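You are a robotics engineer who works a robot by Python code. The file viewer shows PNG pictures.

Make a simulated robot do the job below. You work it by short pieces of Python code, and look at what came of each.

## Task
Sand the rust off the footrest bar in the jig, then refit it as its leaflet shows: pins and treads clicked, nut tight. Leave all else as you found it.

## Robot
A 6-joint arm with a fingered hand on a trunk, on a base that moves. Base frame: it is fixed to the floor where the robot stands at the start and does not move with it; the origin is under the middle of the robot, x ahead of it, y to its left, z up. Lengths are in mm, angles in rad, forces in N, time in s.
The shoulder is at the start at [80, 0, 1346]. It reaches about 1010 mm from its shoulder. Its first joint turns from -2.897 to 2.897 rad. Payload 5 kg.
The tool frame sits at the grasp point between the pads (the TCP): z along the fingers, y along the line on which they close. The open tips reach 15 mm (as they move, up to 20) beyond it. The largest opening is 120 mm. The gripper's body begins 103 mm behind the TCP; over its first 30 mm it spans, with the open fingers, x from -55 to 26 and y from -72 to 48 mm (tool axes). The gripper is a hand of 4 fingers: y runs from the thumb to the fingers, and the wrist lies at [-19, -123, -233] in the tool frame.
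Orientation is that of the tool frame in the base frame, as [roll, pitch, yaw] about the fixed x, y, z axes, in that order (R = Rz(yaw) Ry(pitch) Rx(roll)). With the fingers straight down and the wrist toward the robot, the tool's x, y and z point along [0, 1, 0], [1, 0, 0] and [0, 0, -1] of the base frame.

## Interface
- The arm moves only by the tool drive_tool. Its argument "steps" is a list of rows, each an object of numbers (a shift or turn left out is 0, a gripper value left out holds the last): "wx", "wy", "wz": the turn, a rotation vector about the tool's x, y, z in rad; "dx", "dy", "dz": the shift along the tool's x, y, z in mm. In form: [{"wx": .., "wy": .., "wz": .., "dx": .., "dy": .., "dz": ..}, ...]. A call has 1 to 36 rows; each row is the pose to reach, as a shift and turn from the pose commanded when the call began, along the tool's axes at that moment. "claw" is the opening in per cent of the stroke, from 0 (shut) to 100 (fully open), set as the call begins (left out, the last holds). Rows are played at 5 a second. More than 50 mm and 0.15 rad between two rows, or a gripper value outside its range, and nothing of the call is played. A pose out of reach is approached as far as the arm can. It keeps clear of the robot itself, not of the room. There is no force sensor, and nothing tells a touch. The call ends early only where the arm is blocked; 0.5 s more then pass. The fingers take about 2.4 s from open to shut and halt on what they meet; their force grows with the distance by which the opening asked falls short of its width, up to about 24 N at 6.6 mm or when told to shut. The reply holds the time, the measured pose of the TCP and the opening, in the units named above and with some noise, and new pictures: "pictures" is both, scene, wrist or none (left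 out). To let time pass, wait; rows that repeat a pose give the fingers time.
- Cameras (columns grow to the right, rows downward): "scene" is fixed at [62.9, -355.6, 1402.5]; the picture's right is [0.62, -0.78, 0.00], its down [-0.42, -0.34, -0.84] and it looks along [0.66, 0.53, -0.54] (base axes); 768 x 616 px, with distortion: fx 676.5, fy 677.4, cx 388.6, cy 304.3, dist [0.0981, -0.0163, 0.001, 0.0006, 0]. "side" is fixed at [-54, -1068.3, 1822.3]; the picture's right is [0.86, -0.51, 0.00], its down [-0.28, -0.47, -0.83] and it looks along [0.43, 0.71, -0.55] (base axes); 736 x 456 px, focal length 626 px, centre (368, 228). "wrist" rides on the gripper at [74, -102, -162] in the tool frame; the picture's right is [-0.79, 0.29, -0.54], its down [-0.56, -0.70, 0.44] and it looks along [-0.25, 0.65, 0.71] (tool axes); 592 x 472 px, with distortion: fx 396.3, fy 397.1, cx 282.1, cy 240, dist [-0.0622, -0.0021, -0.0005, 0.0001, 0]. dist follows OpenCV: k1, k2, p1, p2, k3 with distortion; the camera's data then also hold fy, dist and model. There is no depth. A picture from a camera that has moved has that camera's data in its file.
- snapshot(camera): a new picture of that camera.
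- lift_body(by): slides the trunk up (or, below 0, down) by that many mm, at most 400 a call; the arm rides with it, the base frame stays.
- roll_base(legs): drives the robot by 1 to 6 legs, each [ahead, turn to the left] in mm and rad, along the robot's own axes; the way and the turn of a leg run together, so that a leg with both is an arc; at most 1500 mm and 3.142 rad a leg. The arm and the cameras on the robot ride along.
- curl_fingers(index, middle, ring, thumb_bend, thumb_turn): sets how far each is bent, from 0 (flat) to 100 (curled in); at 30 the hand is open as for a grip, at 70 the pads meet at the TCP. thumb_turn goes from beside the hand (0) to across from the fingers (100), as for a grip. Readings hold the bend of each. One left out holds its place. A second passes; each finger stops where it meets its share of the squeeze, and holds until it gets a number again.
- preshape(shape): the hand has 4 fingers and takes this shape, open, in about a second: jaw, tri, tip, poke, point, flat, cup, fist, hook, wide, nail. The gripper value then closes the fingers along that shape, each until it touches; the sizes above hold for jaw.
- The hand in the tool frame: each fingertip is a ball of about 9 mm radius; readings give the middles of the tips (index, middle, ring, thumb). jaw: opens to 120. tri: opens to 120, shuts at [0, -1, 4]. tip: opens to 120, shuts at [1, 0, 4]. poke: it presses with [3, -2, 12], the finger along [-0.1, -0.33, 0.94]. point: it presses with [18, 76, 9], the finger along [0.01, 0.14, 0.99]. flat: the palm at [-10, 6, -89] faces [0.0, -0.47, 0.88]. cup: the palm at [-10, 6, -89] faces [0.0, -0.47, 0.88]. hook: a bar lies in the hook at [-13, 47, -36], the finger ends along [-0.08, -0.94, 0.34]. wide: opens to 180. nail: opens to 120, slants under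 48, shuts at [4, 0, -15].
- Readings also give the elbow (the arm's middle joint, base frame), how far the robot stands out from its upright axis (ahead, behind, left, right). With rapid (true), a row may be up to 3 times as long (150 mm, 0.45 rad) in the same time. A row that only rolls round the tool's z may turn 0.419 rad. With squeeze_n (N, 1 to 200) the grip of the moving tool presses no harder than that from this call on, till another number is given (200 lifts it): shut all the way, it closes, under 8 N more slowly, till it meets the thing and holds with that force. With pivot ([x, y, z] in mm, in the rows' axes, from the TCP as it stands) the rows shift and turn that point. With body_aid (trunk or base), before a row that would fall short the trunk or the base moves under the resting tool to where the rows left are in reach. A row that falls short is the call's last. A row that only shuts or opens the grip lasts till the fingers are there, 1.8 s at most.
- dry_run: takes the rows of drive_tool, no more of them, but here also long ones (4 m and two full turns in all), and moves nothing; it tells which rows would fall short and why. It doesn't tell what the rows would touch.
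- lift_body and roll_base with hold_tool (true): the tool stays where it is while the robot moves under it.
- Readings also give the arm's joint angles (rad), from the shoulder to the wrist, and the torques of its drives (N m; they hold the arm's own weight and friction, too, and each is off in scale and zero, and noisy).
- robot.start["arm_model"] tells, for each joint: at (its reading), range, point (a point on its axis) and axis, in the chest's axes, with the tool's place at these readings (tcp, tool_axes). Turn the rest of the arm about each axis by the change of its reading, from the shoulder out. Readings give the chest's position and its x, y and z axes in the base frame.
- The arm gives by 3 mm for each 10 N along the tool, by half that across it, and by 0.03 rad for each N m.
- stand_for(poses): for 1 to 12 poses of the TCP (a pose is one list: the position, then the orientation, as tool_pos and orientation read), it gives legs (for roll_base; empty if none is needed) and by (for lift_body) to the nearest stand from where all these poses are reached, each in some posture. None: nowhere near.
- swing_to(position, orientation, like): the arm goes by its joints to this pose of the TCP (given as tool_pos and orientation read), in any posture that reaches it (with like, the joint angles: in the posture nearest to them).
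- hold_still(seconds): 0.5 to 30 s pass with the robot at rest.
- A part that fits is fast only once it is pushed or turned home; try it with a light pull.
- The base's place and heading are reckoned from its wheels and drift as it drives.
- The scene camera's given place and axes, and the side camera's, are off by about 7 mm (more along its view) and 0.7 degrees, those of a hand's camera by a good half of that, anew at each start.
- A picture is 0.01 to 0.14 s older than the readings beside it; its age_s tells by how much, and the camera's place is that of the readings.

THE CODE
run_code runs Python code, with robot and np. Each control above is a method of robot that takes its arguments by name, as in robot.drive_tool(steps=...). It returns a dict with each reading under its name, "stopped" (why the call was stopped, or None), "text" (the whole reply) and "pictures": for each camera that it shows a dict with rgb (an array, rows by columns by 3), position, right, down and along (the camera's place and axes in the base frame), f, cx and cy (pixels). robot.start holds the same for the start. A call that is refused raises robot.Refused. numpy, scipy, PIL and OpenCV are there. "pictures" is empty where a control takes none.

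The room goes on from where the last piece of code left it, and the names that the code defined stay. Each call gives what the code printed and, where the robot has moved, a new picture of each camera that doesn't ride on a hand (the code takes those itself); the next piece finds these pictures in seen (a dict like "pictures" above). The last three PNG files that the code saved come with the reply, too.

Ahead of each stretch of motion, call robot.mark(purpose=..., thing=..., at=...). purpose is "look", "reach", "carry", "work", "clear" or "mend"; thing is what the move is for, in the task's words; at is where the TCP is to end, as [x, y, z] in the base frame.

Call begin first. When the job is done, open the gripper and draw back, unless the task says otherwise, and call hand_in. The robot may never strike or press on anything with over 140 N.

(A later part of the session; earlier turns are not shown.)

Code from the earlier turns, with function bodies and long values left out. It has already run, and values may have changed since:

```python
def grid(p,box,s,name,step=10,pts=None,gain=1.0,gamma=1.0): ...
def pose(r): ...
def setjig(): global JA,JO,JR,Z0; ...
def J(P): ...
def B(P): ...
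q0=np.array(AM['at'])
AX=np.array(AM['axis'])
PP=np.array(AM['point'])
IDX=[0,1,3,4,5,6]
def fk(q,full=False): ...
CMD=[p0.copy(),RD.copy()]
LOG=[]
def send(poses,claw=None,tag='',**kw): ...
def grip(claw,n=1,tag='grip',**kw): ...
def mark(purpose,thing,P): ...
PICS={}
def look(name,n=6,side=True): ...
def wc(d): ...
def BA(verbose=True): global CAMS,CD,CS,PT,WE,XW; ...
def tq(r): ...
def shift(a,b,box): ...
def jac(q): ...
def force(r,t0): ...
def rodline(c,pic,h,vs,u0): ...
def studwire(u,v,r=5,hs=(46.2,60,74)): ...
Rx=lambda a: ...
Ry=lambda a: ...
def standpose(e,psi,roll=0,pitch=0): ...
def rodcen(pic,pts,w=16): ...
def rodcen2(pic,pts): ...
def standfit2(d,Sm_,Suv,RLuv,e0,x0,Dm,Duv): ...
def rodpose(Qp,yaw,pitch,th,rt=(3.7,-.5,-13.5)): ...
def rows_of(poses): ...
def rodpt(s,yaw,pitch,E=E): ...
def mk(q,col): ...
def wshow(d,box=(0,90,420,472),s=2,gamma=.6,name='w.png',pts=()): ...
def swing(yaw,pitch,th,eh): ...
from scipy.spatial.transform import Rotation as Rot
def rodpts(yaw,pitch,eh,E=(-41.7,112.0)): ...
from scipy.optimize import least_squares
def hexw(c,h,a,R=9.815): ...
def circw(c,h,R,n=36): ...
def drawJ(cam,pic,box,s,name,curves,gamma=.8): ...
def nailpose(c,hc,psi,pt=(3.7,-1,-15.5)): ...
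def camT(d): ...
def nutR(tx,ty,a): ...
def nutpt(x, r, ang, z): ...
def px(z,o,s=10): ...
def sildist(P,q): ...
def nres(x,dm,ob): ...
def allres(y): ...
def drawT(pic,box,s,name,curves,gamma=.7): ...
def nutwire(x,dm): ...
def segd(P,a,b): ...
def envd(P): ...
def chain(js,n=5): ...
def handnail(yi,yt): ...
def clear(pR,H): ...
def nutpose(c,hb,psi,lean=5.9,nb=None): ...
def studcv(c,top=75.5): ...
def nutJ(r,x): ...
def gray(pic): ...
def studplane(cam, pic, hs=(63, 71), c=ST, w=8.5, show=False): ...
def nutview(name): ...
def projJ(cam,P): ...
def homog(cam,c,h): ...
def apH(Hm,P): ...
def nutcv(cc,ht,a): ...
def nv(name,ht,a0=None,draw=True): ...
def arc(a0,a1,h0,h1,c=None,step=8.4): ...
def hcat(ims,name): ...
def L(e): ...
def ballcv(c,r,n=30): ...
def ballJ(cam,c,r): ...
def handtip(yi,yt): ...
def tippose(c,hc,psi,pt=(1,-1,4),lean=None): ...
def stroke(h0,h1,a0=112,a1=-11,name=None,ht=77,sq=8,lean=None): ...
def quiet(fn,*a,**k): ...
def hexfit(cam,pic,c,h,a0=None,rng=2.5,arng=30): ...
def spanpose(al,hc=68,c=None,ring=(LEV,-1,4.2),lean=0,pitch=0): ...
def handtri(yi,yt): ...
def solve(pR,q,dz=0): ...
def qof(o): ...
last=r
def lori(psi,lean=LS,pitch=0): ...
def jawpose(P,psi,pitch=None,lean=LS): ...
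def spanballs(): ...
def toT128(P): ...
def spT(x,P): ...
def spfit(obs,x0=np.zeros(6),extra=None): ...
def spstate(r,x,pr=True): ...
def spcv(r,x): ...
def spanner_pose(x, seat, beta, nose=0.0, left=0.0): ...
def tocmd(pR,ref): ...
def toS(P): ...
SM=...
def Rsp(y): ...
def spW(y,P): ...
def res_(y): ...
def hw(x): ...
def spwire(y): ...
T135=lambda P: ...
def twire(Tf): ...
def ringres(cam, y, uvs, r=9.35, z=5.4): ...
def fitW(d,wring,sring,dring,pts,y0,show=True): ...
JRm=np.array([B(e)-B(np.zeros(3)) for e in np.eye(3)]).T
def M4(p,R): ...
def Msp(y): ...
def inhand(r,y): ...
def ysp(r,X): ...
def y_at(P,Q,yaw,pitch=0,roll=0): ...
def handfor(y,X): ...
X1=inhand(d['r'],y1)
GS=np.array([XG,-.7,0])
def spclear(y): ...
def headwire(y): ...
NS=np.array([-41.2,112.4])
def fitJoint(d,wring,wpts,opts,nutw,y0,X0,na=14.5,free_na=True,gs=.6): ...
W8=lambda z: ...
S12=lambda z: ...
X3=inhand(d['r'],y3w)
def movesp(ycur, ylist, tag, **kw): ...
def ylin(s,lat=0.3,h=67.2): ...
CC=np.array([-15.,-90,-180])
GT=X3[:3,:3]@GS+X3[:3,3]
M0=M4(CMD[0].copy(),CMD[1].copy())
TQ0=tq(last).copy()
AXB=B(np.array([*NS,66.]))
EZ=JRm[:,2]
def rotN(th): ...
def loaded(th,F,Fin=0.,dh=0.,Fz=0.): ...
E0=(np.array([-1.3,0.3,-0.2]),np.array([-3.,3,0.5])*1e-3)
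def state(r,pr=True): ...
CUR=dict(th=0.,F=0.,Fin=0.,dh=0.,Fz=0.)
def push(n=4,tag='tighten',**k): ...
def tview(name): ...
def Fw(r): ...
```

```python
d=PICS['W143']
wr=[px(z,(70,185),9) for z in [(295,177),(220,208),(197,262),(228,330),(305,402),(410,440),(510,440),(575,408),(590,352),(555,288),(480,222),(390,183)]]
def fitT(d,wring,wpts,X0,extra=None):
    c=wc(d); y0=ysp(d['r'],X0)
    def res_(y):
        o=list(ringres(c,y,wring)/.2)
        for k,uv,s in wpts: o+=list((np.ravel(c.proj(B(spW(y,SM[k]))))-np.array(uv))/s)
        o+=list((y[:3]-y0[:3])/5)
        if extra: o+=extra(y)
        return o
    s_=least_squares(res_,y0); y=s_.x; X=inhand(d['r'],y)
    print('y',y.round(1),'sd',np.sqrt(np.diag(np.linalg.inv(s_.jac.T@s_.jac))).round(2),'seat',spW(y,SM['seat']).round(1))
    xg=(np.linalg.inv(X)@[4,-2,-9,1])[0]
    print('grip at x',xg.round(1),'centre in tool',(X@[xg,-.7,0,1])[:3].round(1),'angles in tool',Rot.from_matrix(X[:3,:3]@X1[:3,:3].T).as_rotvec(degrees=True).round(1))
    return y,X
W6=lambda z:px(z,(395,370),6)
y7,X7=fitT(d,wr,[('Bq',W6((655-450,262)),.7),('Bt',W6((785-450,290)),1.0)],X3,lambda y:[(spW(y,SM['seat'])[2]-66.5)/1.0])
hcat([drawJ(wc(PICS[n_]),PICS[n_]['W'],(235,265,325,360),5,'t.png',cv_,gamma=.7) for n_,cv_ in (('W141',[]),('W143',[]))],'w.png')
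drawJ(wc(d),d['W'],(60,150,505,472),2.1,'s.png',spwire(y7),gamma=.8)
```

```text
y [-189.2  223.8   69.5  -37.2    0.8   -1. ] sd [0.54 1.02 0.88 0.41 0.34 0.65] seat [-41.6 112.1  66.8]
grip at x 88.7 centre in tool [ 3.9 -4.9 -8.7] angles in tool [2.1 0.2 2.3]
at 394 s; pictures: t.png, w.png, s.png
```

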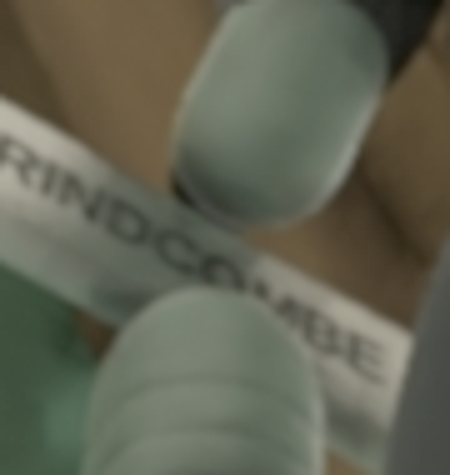

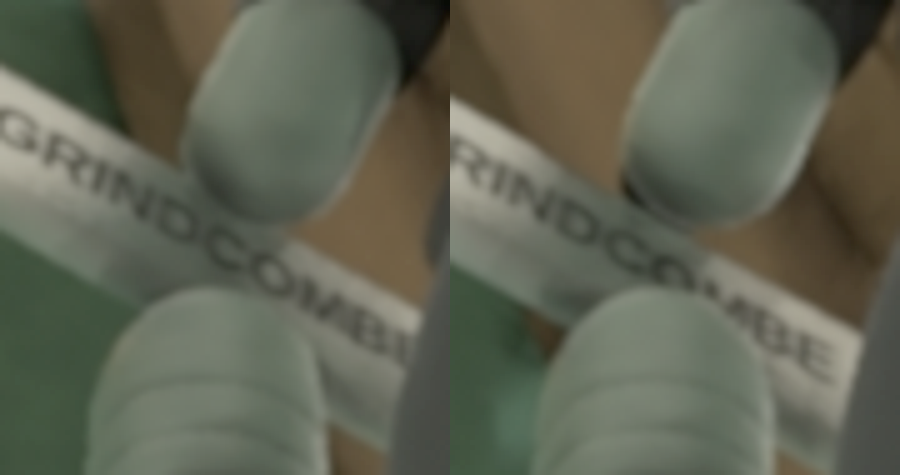

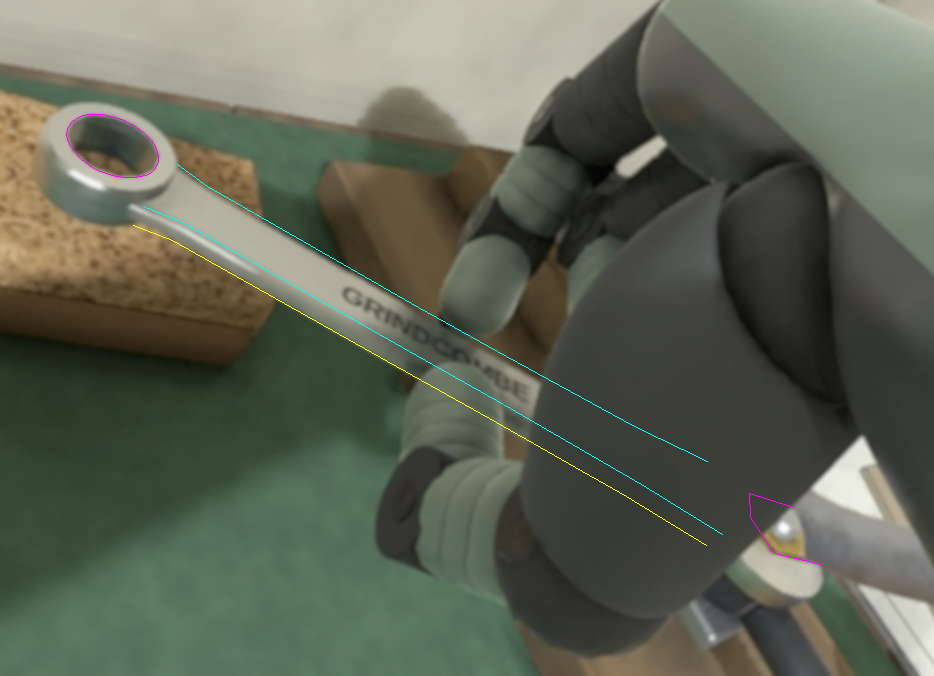

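```python
r=grip(0,1,squeeze_n=20)
s=state(last)
d=look('W144',n=6)
hcat([drawJ(wc(PICS[n_]),PICS[n_]['W'],(235,265,325,360),5,'t.png',[],gamma=.7) for n_ in ('W143','W144')],'w.png')
drawJ(wc(d),d['W'],(60,150,505,472),2.1,'s.png',spwire(ysp(d['r'],X7)),gamma=.8)
print('ring shift',shift(PICS['W143']['W'],d['W'],(88,198,140,245)))
```

```text
grip t 394.9 J [-112.08  173.03   61.41] psi 51.4 err [-1.33 -2.36  0.63] rot(mrad) [0.5 0.6 8.2] w 7.8 stop None
 tips [[11.4, 11.7, -12.9], [-10.8, -3.1, -69.2], [-32.4, -5.1, -77.0], [2.7, -16.7, -17.3]] bend [74.0, 100.0, 100.0, 48.0, 100.0]
th 9.0 dr -2.5 dh 3.1 | rot about rad -0.8 tan -0.1 z -0.0 | F by give: tan 7.0 rad 2.4 z -5.2 | by torques: tan 1.8 rad 3.9 z -1.5 | w(mrad) [-3.  2. -8.] tips [11.4, 11.7, -12.9] [2.7, -16.7, -17.3]
ring shift (array([-2.62,  2.38]), 0.9572420716285706)
at 395 s; pictures: scene, side, t.png, w.png, s.png
```

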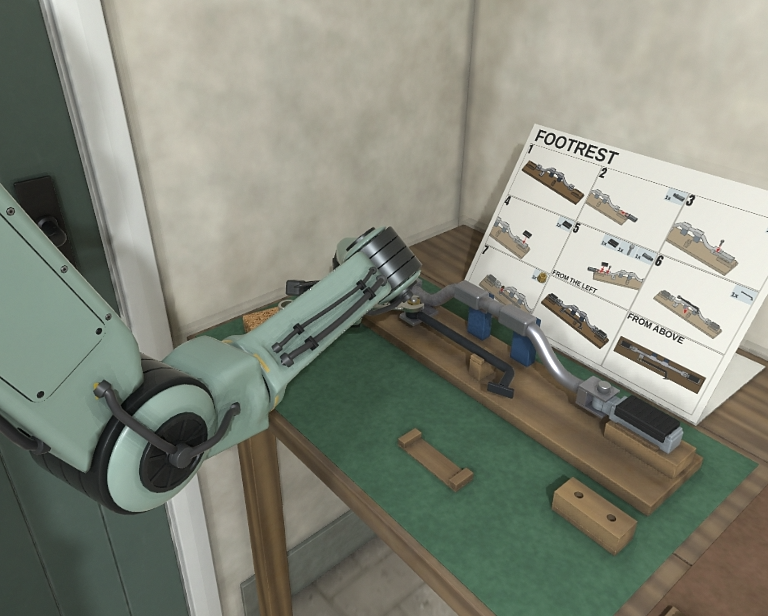

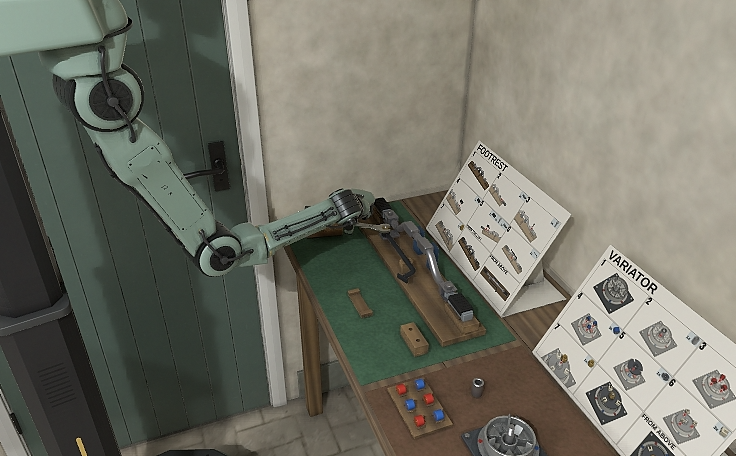

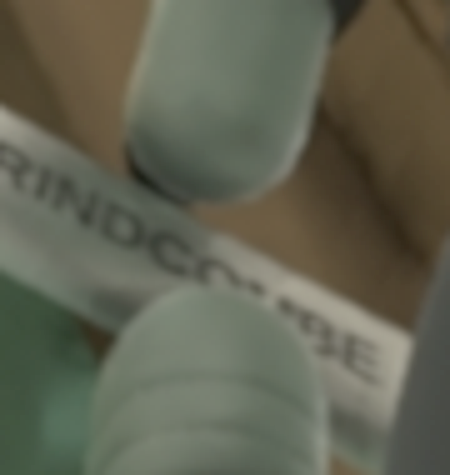

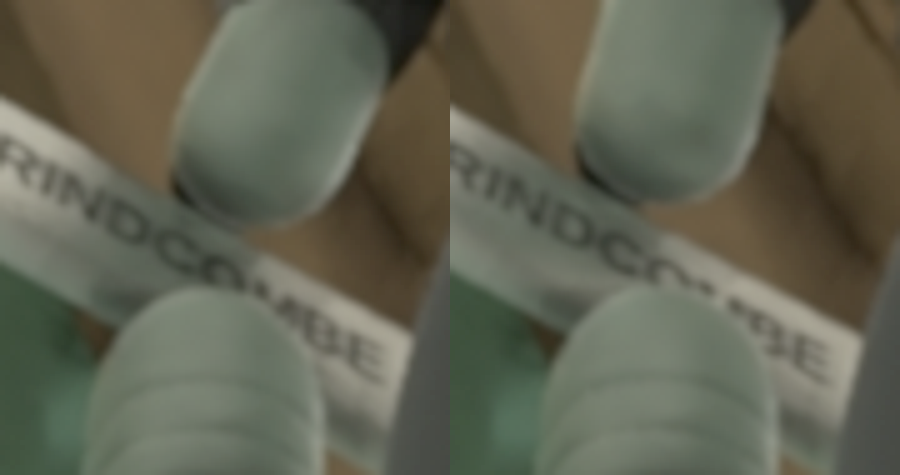

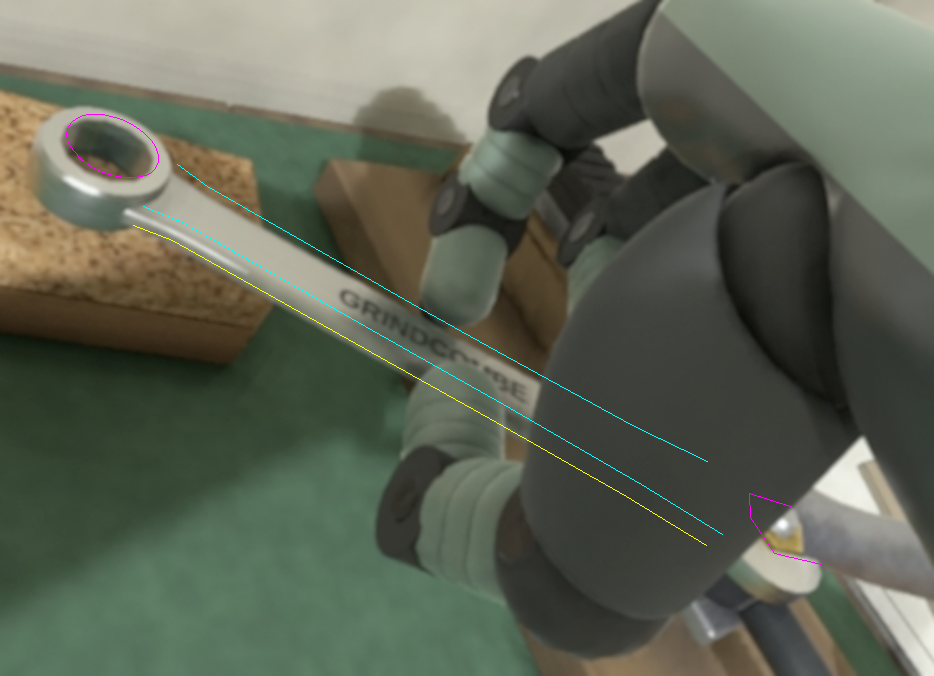

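```python
d=tview('W145'); state(last); print(Fw(last)); print(last['text'])
print(GT,CC,J(AXB))
```

```text
ring shift (array([-12.  ,   3.38]), 0.7124487161636353)
th 9.0 dr -2.5 dh 3.1 | rot about rad -0.8 tan -0.1 z -0.0 | F by give: tan 7.0 rad 2.4 z -5.2 | by torques: tan 1.8 rad 3.9 z -1.5 | w(mrad) [-3.  2. -8.] tips [11.4, 11.7, -12.9] [2.7, -16.7, -17.3]
0.539306729065947
time: 394.9
tool_pos: [683.3, 212.0, 860.8]
orientation: [2.806, -0.075, 2.327]
gripper_width: 7.8
shape: nail
bend: [74.0, 100.0, 100.0, 48.0, 100.0]
fingertips: [[11.4, 11.7, -12.9], [-10.8, -3.1, -69.2], [-32.4, -5.1, -77.0], [2.7, -16.7, -17.3]]
joint angles: [-0.117, 0.274, 0.0, 1.333, 0.74, -0.899, -0.857]
joint torques: [1.76, 24.28, -2.01, 11.52, 1.81, 1.37, 0.05]
elbow: [228.0, 20.9, 1064.0]
joints allow a turn about the tool's z of: [3.142, -1.396]
trunk travel left (down, up): [-725.0, 115.0]
robot x, y, heading: [0.4, 0.4, -0.004]
stands out: [731.0, 296.0, 338.0, 338.0]
chest position: [-0.2, -0.9, 1445.4]
chest axes: [[1.0, -0.0002, 0.0], [0.0002, 1.0, 0.0006], [0.0, -0.0006, 1.0]]
[ 3.84 -1.81 -9.21] [ -15.  -90. -180.] [-41.2 112.4  66. ]
at 395 s; pictures: w.png, s.png, d.png
```

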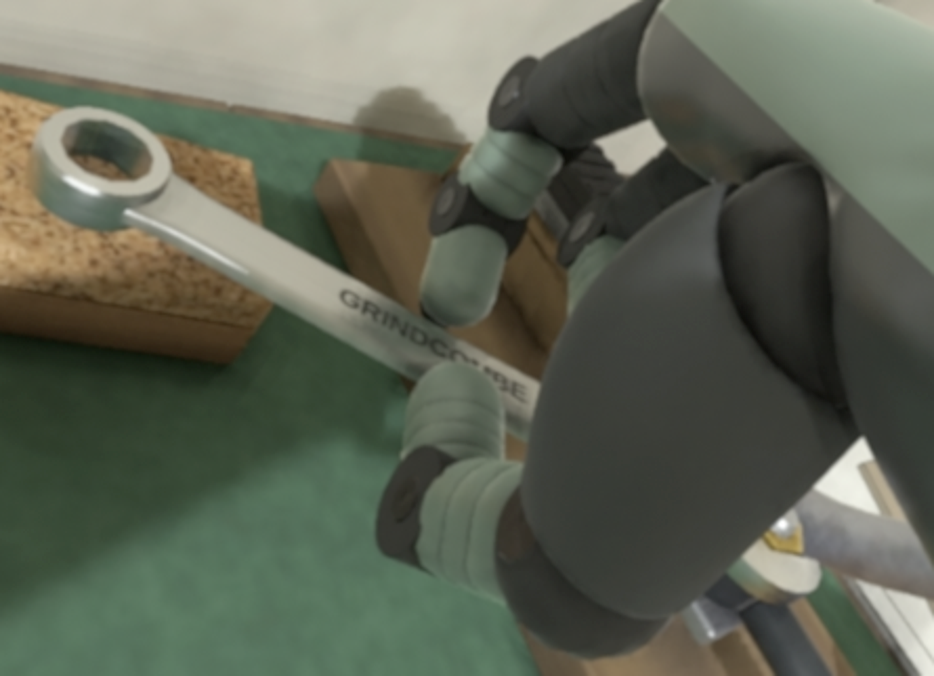

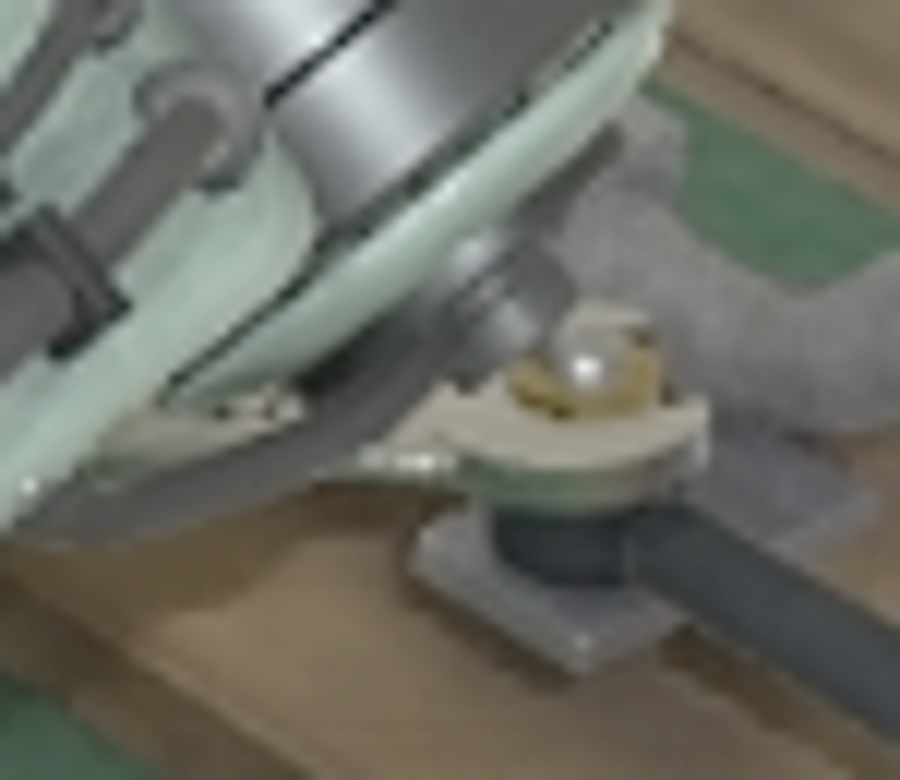

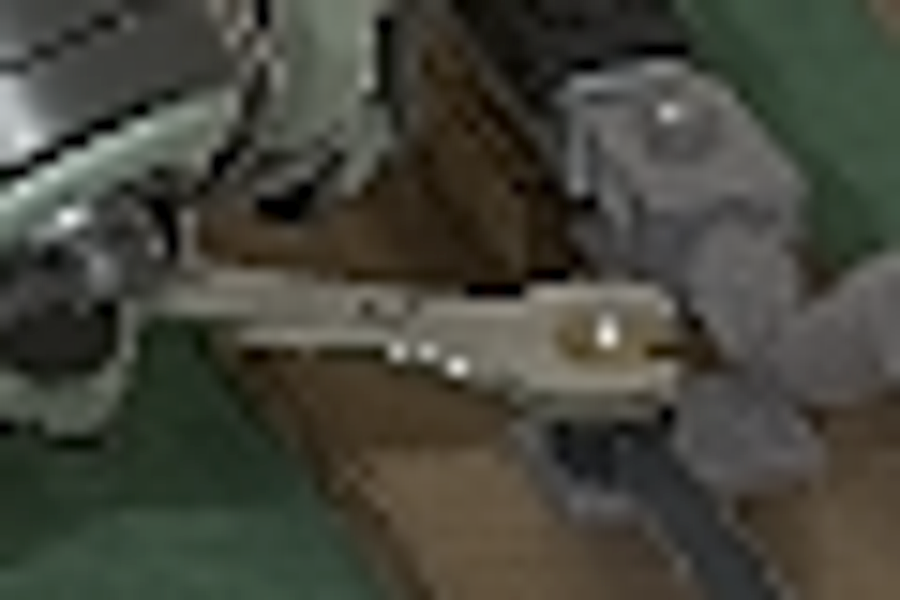

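```python
mark('work','nut',J(loaded(16,2)[0]))
push(4,th=16,F=2.5,Fin=0,dh=-1.5); print(Fw(last)); d=tview('W146')
```

```text
tighten t 396.2 J [-104.85  182.47   59.01] psi 44.6 err [-1.64 -1.05  0.76] rot(mrad) [-0.6  4.3 -3.1] w 6.6 stop None
th 16.4 dr -1.0 dh 0.7 | rot about rad -0.5 tan 0.0 z 0.5 | F by give: tan 4.6 rad 1.4 z -3.9 | by torques: tan 0.3 rad 1.6 z -2.1 | w(mrad) [-2. -1.  4.] tips [5.0, 12.0, -13.4] [1.5, -17.0, -16.4]
0.7144812546372443
ring shift (array([-8.62,  7.25]), 0.7540557980537415)
at 396 s; pictures: scene, side, w.png, s.png, d.png
```

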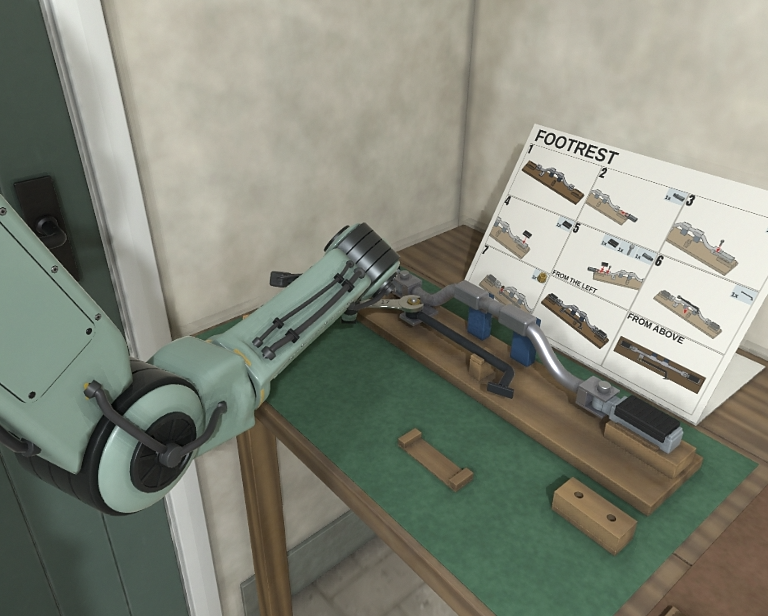

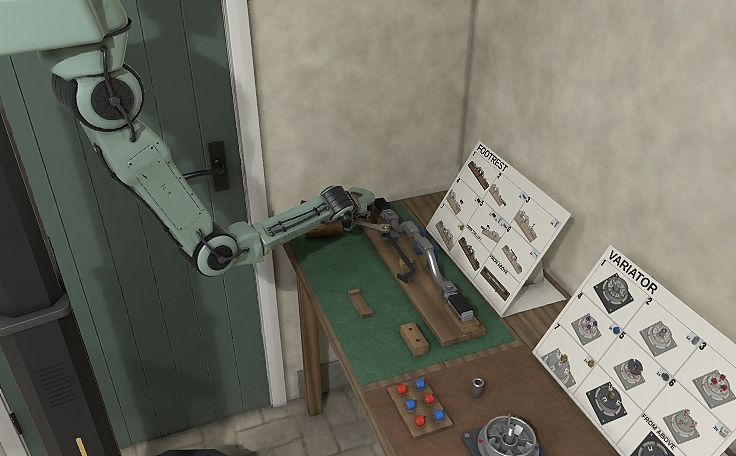

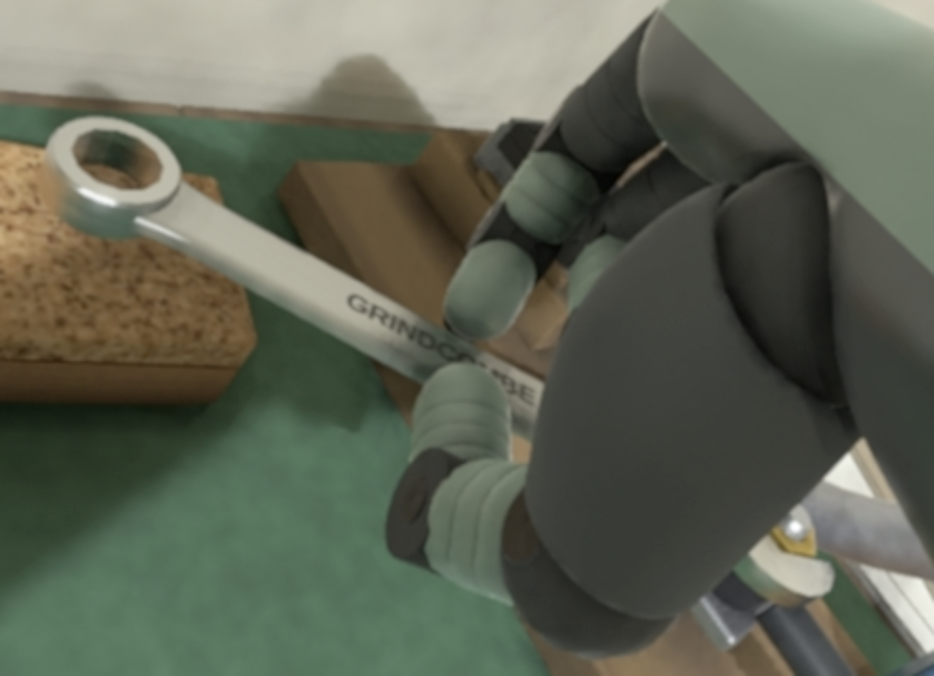

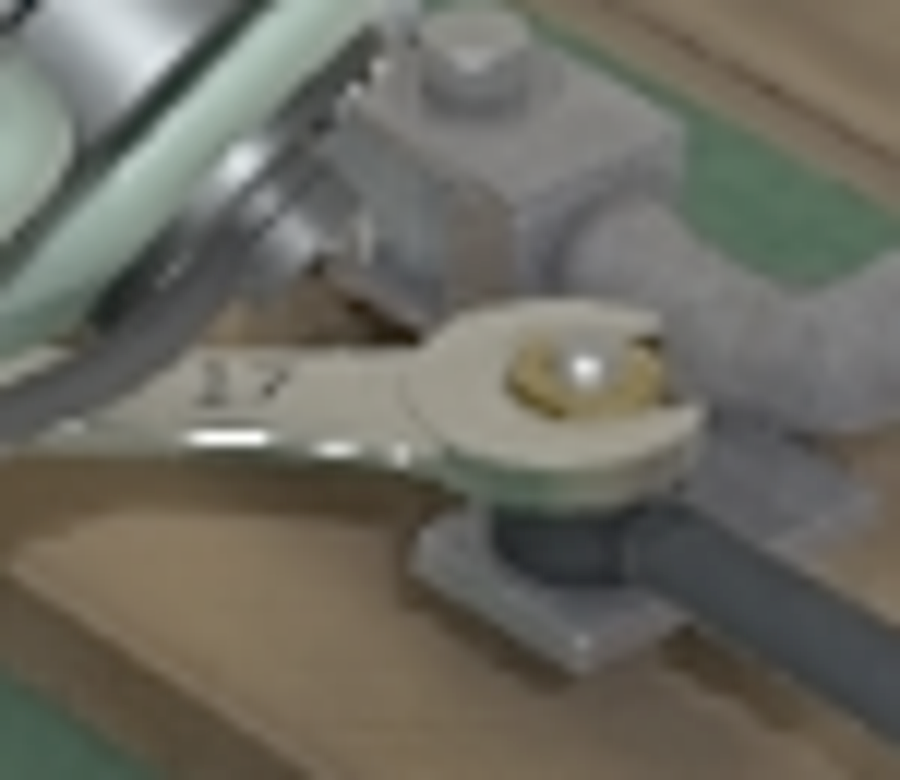

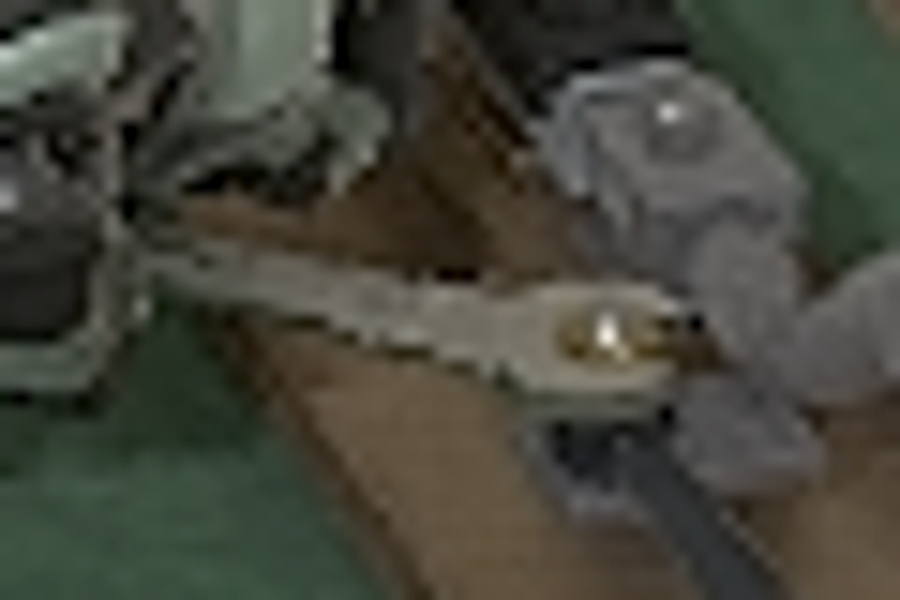

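```python
for th in (30,40,45,50,55):
    pR=loaded(th,2.5,0,-2); print(th,J(pR[0]).round(1),clear(pR,handnail(12,-17)))
mark('work','nut',J(loaded(31,2.5)[0]))
push(6,th=31,F=2.5,dh=-2); print(Fw(last)); d=tview('W147')
```

```text
30 [-84.2 196.4  57.7] (38.5, 'clevis', 'rPIP')
40 [-68.9 202.6  57.7] (27.6, 'tread', 'iDIP')
45 [-61.  204.7  57.7] (20.2, 'tread', 'iDIP')
50 [-52.8 206.   57.7] (13.9, 'tread', 'iDIP')
55 [-44.6 206.7  57.7] (9.0, 'tread', 'iDIP')
tighten t 397.9 J [-84.57 197.47  58.51] psi 29.3 err [-1.89  0.32  0.76] rot(mrad) [ 0.9 -2.5  1.1] w 6.6 stop None
th 31.8 dr 0.1 dh 0.2 | rot about rad -0.3 tan -0.3 z 0.5 | F by give: tan 2.4 rad 0.2 z -2.5 | by torques: tan 6.1 rad -0.4 z -3.8 | w(mrad) [-4.  5. -1.] tips [5.0, 12.0, -13.4] [1.5, -17.0, -16.4]
0.8411506953069118
ring shift (array([-11.  ,   9.38]), 0.6587792038917542)
at 398 s; pictures: scene, side, w.png, s.png, d.png
```

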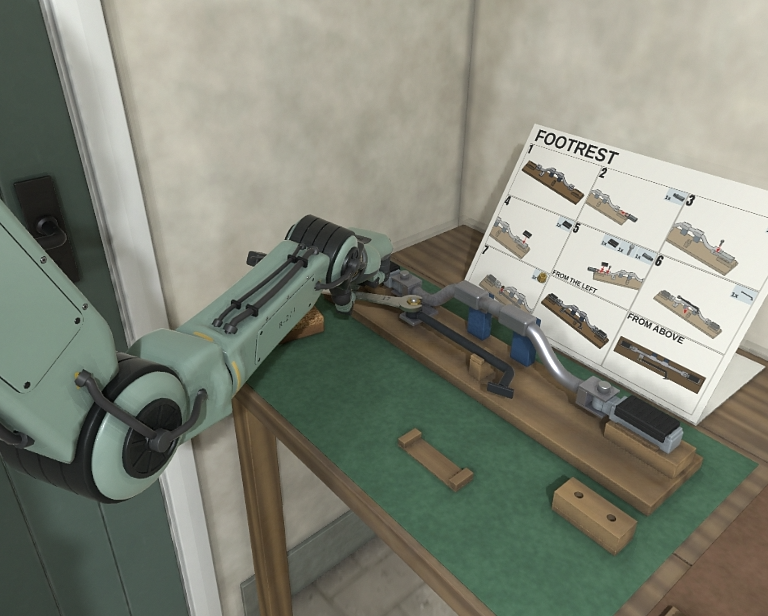

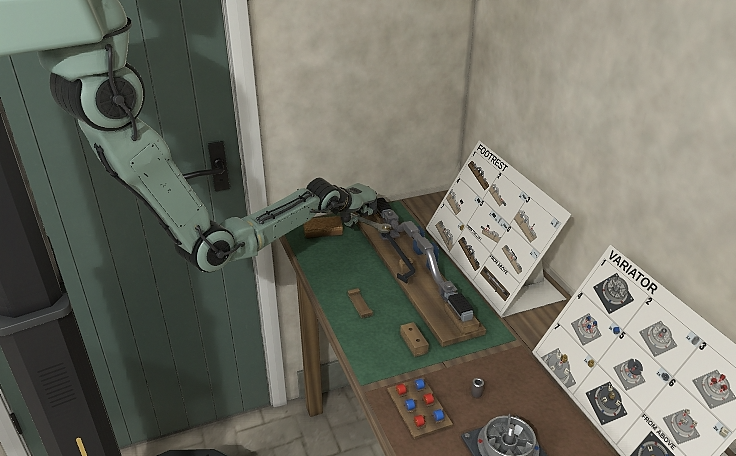

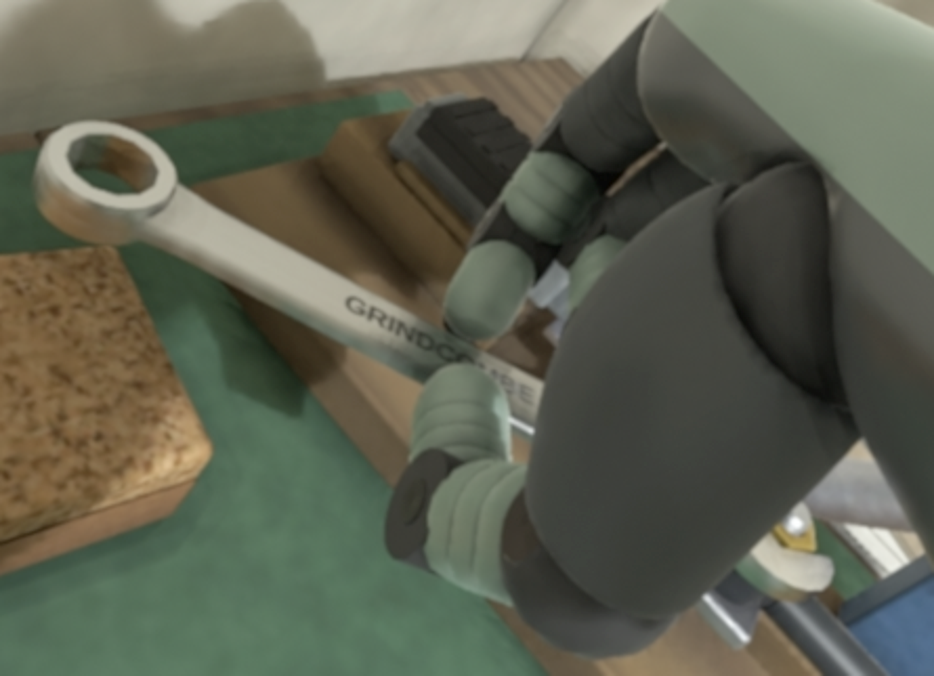

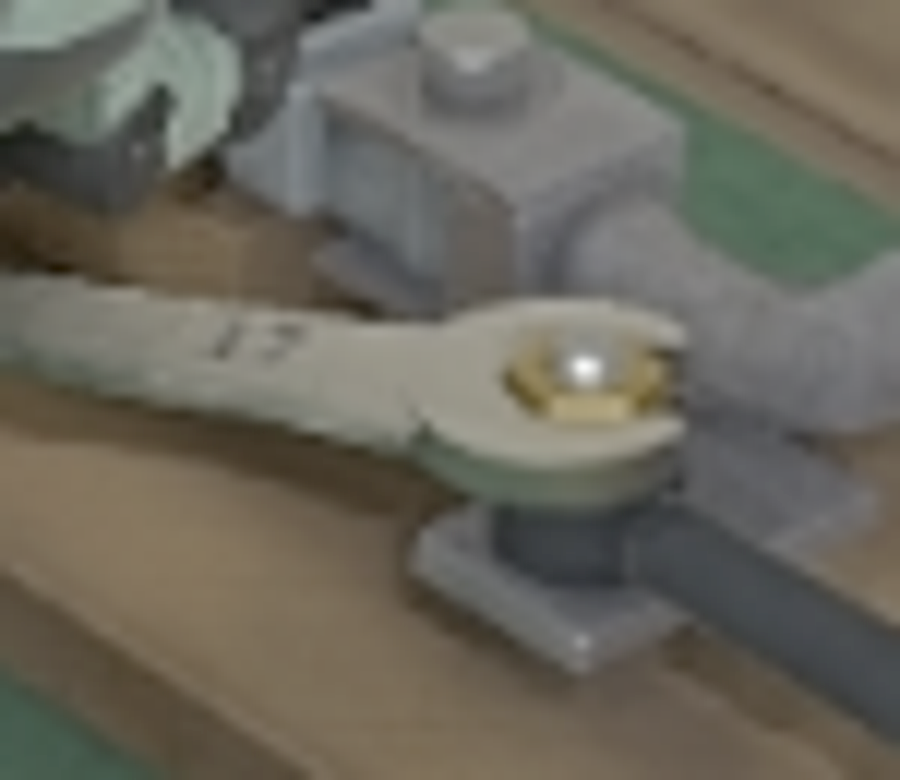

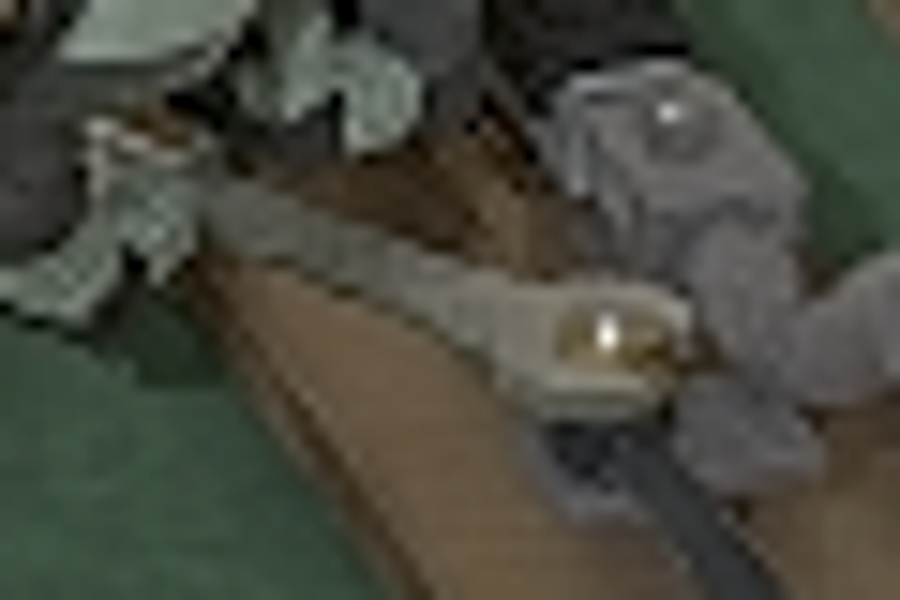

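```python
mark('work','nut',J(loaded(47,2.5)[0]))
push(6,th=47,F=2.5,dh=-2); print(Fw(last)); d=tview('W148'); print(last['joint torques'])
```

```text
tighten t 399.6 J [-61.82 205.08  58.01] psi 13.4 err [-4.1  -0.23  0.26] rot(mrad) [-0.9  1.4 -1. ] w 6.7 stop None
th 46.4 dr -0.1 dh -0.3 | rot about rad -0.5 tan -0.1 z -0.7 | F by give: tan 7.6 rad 1.0 z -5.0 | by torques: tan 7.6 rad 0.8 z -2.4 | w(mrad) [-2.  2.  1.] tips [5.3, 12.1, -13.2] [2.9, -17.5, -15.7]
0.5453419476550466
ring shift (array([-10.75,   6.  ]), 0.2521837055683136)
[3.58, 29.35, -2.19, 12.49, -0.91, 2.56, 0.21]
at 400 s; pictures: scene, side, w.png, s.png, d.png
```

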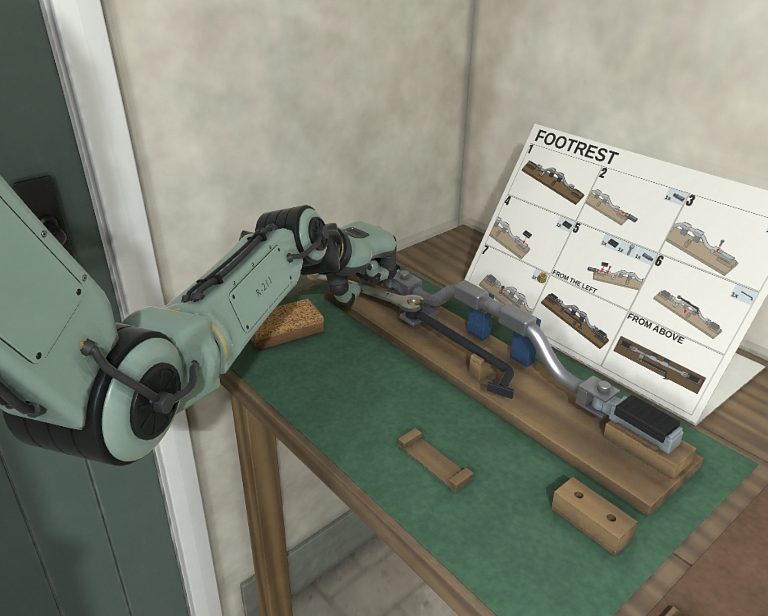

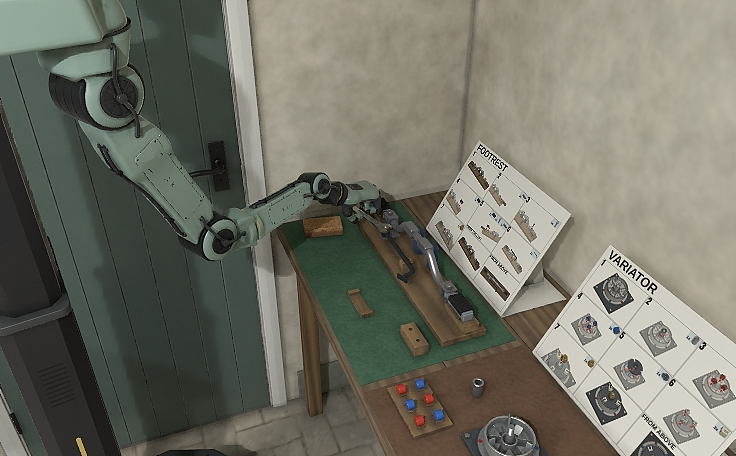

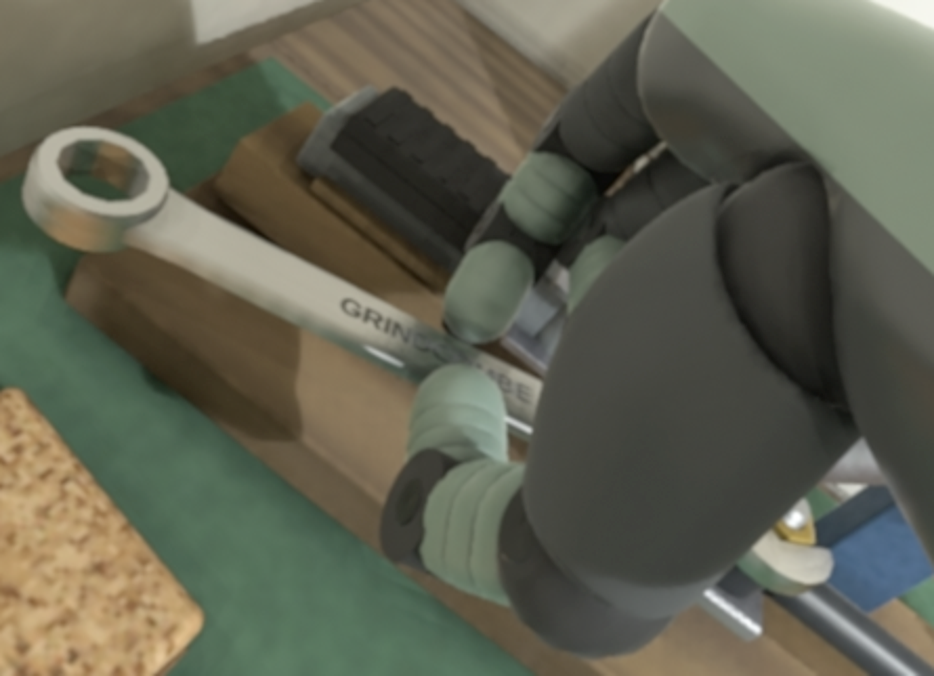

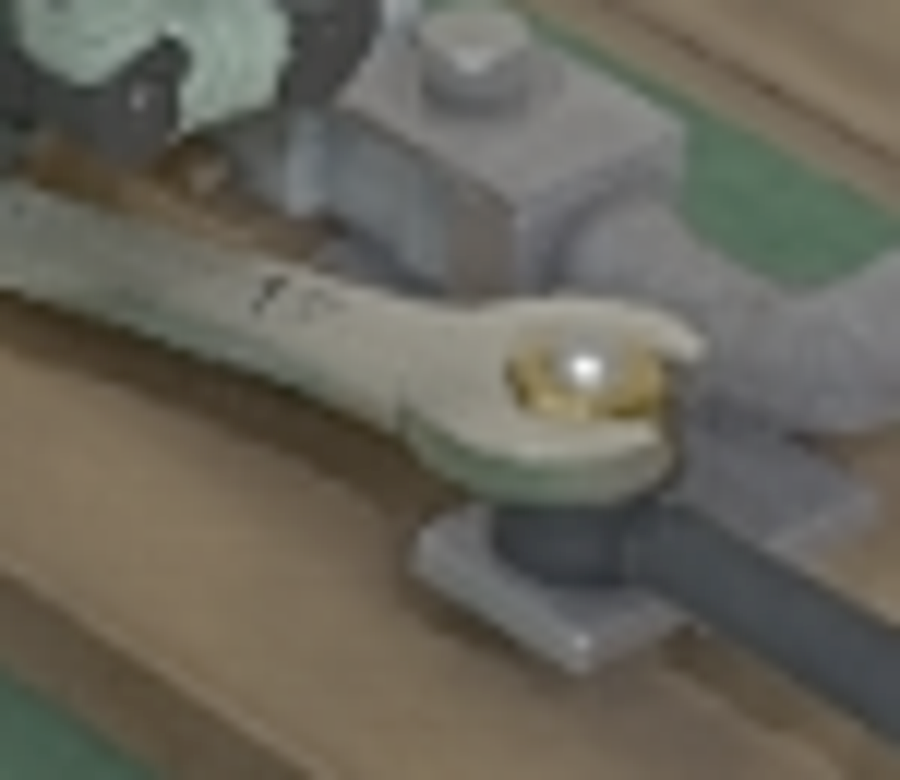

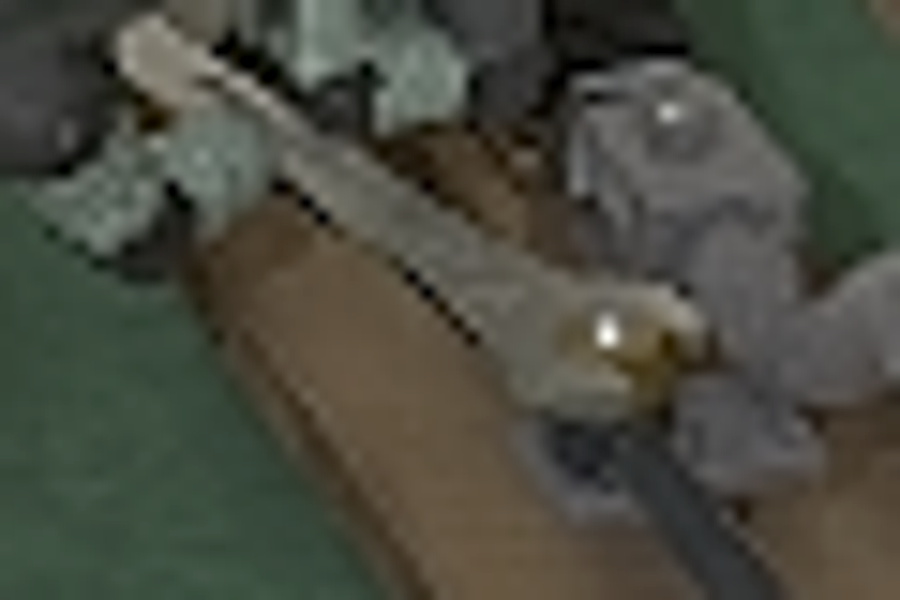

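```python
s=robot.snapshot(camera='wrist'); print(s.keys()); print(s['text'][:600])
print(type(LOG),len(LOG)); 
for e in LOG[-12:]:
    try:
        tag=e[0]; r=[x for x in e if isinstance(x,dict)][0]
        print(tag,r['joint angles'],r['joint torques'])
    except Exception as ex: print(ex,type(e))
print(JR.round(3))
```

```text
dict_keys(['stopped', 'text', 'taken', 'pictures'])
taken
<class 'list'> 213
lift [0.096, 0.529, 0.0, 0.939, 0.737, -1.649, -1.922] [2.88, 27.81, -2.07, 9.21, 1.85, -0.33, 0.0]
level [0.12, 0.459, 0.0, 1.023, 0.953, -1.609, -1.614] [2.62, 26.89, -1.77, 9.22, 2.36, -0.29, -0.01]
to nut [-0.112, 0.223, 0.0, 1.415, 0.763, -1.011, -0.915] [2.57, 22.29, -1.97, 11.92, 1.75, 1.05, 0.05]
line up [-0.086, 0.257, 0.0, 1.361, 0.824, -1.049, -1.0] [2.62, 22.86, -1.75, 11.1, 1.88, 0.85, -0.03]
slide on [-0.08, 0.272, 0.0, 1.34, 0.827, -1.049, -1.011] [2.89, 23.37, -2.32, 11.15, 1.82, 0.78, 0.04]
slide on [-0.066, 0.309, 0.0, 1.285, 0.841, -1.049, -1.037] [4.38, 26.39, -2.36, 12.5, 1.05, 1.96, -0.1]
tighten [-0.089, 0.293, 0.0, 1.307, 0.808, -0.963, -0.96] [3.41, 25.56, -2.11, 12.17, 1.68, 1.84, -0.05]
tighten [-0.117, 0.276, 0.0, 1.332, 0.744, -0.901, -0.864] [1.69, 23.88, -1.66, 11.48, 1.96, 0.99, 0.13]
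grip [-0.117, 0.274, 0.0, 1.333, 0.74, -0.899, -0.857] [1.76, 24.28, -2.01, 11.52, 1.81, 1.37, 0.05]
tighten [-0.166, 0.262, 0.0, 1.349, 0.614, -0.801, -0.675] [3.14, 23.43, -2.02, 11.78, 0.8, 1.76, 0.08]
tighten [-0.274, 0.267, 0.0, 1.342, 0.195, -0.648, -0.15] [3.77, 26.29, -2.29, 12.21, -0.21, 2.58, 0.09]
tighten [-0.374, 0.323, 0.0, 1.255, -0.321, -0.639, 0.482] [3.58, 29.35, -2.19, 12.49, -0.91, 2.56, 0.21]
[[ 0.99  0.17  0.  ]
 [-0.17  0.99 -0.  ]
 [-0.    0.    1.  ]]
at 400 s; pictures: none, as the robot has not moved
```

```python
def frames(q):
    R=np.eye(3);t=np.zeros(3); out=[]
    for i in range(7):
        if i==2: continue
        a=R@(AX[i]/np.linalg.norm(AX[i])); o=R@PP[i]+t
        Ri=Rot.from_rotvec(AX[i]/np.linalg.norm(AX[i])*(q[i]-q0[i])).as_matrix()
        t=R@(PP[i]-Ri@PP[i])+t; R=R@Ri
        out.append((a,o/1000,R.copy()))
    return out
def greg(q,j):
    F=frames(q); a,o,_=F[j]; g=np.array([0,0,1.]); row=[]
    for i in range(j,6):
        for k in range(3): row.append(a@np.cross(F[i][2][:,k],g))
    return row
Q=np.array([e[3]['joint angles'] for e in LOG]); TT=np.array([e[3]['joint torques'] for e in LOG]); tags=[e[0] for e in LOG]
dQ=np.vstack([np.zeros(7),np.diff(Q,axis=0)])
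GM={}
for j,i in enumerate(IDX):
    A=np.array([greg(q,j)+[1,np.tanh(dq[i]/0.01)] for q,dq in zip(Q,dQ)]); y=TT[:,i]
    w=np.ones(len(y)); w[-8:]=0
    for it in range(30):
        x=np.linalg.solve((A*w[:,None]).T@A+1e-4*np.eye(A.shape[1]),(A*w[:,None]).T@y); res=y-A@x; s=1.48*np.median(abs(res))
        w=1/(1+(res/(2*s))**2); w[-7:]=0
    GM[i]=x; print(i,'sd %.2f'%s,'fric %.2f'%x[-1],'last residuals',res[-12:].round(2))
print(tags[-12:])
def resid(r,dq=None):
    q=r['joint angles']; return np.array([r['joint torques'][i]-np.array(greg(q,j)+[1,0 if dq is None else np.tanh(dq[i]/.01)])@GM[i] for j,i in enumerate(IDX)])
def fext(r,dq=None):
    q=r['joint angles']; p,R=fk(q); Jm=jac(q)[:,IDX]; g=R@GT/1000
    Jv=Jm[:3]+np.cross(Jm[3:].T,g).T; w=1/np.array([.45,.6,.4,.15,.15,.05])
    f=np.linalg.lstsq(Jv.T*w[:,None],resid(r,dq)*w,rcond=None)[0]@JR
    a=J(pose(r)[0]+pose(r)[1]@GT)[:2]-NS; rad=np.r_[a/np.linalg.norm(a),0]; tan=np.cross(rad,[0,0,1.])
    return np.array([f@tan,f@rad,f[2]]).round(1)
for k in range(-12,0): print(tags[k],fext(LOG[k][3],dQ[k]))
```

```text
0 sd 0.34 fric -0.06 last residuals [ 0.18 -0.02 -0.19 -0.02  0.22  1.73  0.65 -1.07 -0.94  0.38  1.01  0.82]
1 sd 1.06 fric 0.30 last residuals [ 0.72  1.35  0.77 -0.11  0.03  2.04  1.98  0.62  0.85  0.34  2.49  4.03]
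3 sd 0.53 fric -0.06 last residuals [0.29 0.35 1.25 0.46 0.53 1.93 1.48 0.62 0.61 0.66 0.62 0.87]
4 sd 0.15 fric 0.00 last residuals [ 0.16  0.21  0.18  0.17  0.1  -0.69  0.07  0.52  0.38 -0.33 -0.5  -0.32]
5 sd 0.15 fric -0.04 last residuals [-0.03 -0.15  0.15 -0.02 -0.03  1.19  0.98 -0.    0.34  0.55  0.96  0.98]
6 sd 0.05 fric -0.01 last residuals [-0.01 -0.02  0.04 -0.05  0.02 -0.12 -0.06  0.12  0.04  0.07  0.08  0.2 ]
['lift', 'level', 'to nut', 'line up', 'slide on', 'slide on', 'tighten', 'tighten', 'grip', 'tighten', 'tighten', 'tighten']
lift [-0.2 -0.1  1.2]
level [-0.3 -0.   1.6]
to nut [-0.4  0.   2.1]
line up [-0.4  0.1  0.7]
slide on [-1.1  0.2  1.3]
slide on [ 0.5 -4.8  0.6]
tighten [ 2.4 -2.6  1. ]
tighten [1.  1.5 1.4]
grip [2.7 0.4 0.2]
tighten [ 1.4 -1.3  0. ]
tighten [ 6.4 -1.7 -1.4]
tighten [ 9.1  1.1 -1.9]
at 400 s; pictures: none, as the robot has not moved
```

```python
for k in range(-16,0): print(tags[k],LOG[k][3]['fingertips'][0],LOG[k][3]['fingertips'][3],LOG[k][3]['bend'],LOG[k][3]['gripper_width'])
from PIL import Image
def crop(pic,box,s,g=.7):
    a=pic['rgb'] if isinstance(pic,dict) else pic
    a=(255*(np.clip(a,0,255)/255.)**g).astype(np.uint8)
    return Image.fromarray(a).crop(box).resize(((box[2]-box[0])*s,(box[3]-box[1])*s),Image.BICUBIC)
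print([k for k in PICS][-14:])
ims=[crop(PICS[k]['W'],(235,265,325,365),6) for k in ('W140','W141','W146','W148')]
W_=Image.new('RGB',(1080,1200))
for i,im in enumerate(ims): W_.paste(im,((i%2)*540,(i//2)*600))
W_.save('g.png')
crop(PICS['W148']['S'],(325,250,425,320),10).save('s.png')
```

```text
shape nail [1.0, 63.5, 5.2] [-0.5, -61.3, 3.7] [32.0, 92.0, 95.0, 34.0, 99.0] 110.9
down [3.9, 23.4, -14.6] [2.7, -24.9, -17.2] [71.0, 93.0, 95.0, 48.0, 100.0] 29.2
down [3.9, 23.4, -14.6] [2.7, -24.9, -17.2] [71.0, 93.0, 95.0, 48.0, 100.0] 29.2
grip [6.0, 12.4, -15.1] [3.0, -18.1, -16.4] [74.0, 96.0, 98.0, 48.0, 100.0] 12.6
lift [5.2, 12.7, -14.9] [3.0, -17.7, -17.9] [74.0, 98.0, 100.0, 48.0, 100.0] 8.8
level [5.2, 12.7, -14.9] [3.0, -17.7, -17.9] [74.0, 97.0, 99.0, 48.0, 100.0] 8.9
to nut [5.0, 12.8, -14.3] [4.3, -16.8, -17.0] [74.0, 97.0, 99.0, 48.0, 100.0] 8.5
line up [5.0, 12.8, -14.3] [4.3, -16.8, -17.0] [74.0, 97.0, 98.0, 48.0, 100.0] 8.5
slide on [5.0, 12.8, -14.3] [4.3, -16.8, -17.0] [74.0, 97.0, 98.0, 48.0, 100.0] 8.5
slide on [5.0, 12.8, -14.3] [4.2, -18.0, -16.6] [74.0, 97.0, 98.0, 48.0, 100.0] 8.5
tighten [5.8, 11.2, -14.9] [3.5, -18.5, -16.0] [74.0, 97.0, 99.0, 48.0, 100.0] 9.2
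tighten [5.9, 12.5, -14.4] [3.2, -18.2, -16.1] [74.0, 100.0, 100.0, 48.0, 100.0] 8.0
grip [11.4, 11.7, -12.9] [2.7, -16.7, -17.3] [74.0, 100.0, 100.0, 48.0, 100.0] 7.8
tighten [5.0, 12.0, -13.4] [1.5, -17.0, -16.4] [74.0, 100.0, 100.0, 48.0, 100.0] 6.6
tighten [5.0, 12.0, -13.4] [1.5, -17.0, -16.4] [74.0, 100.0, 100.0, 48.0, 100.0] 6.6
tighten [5.3, 12.1, -13.2] [2.9, -17.5, -15.7] [74.0, 100.0, 100.0, 48.0, 100.0] 6.7
['W135', 'W136', 'W137', 'W138', 'W139', 'W140', 'W141', 'W142', 'W143', 'W144', 'W145', 'W146', 'W147', 'W148']
at 400 s; pictures: g.png, s.png
```

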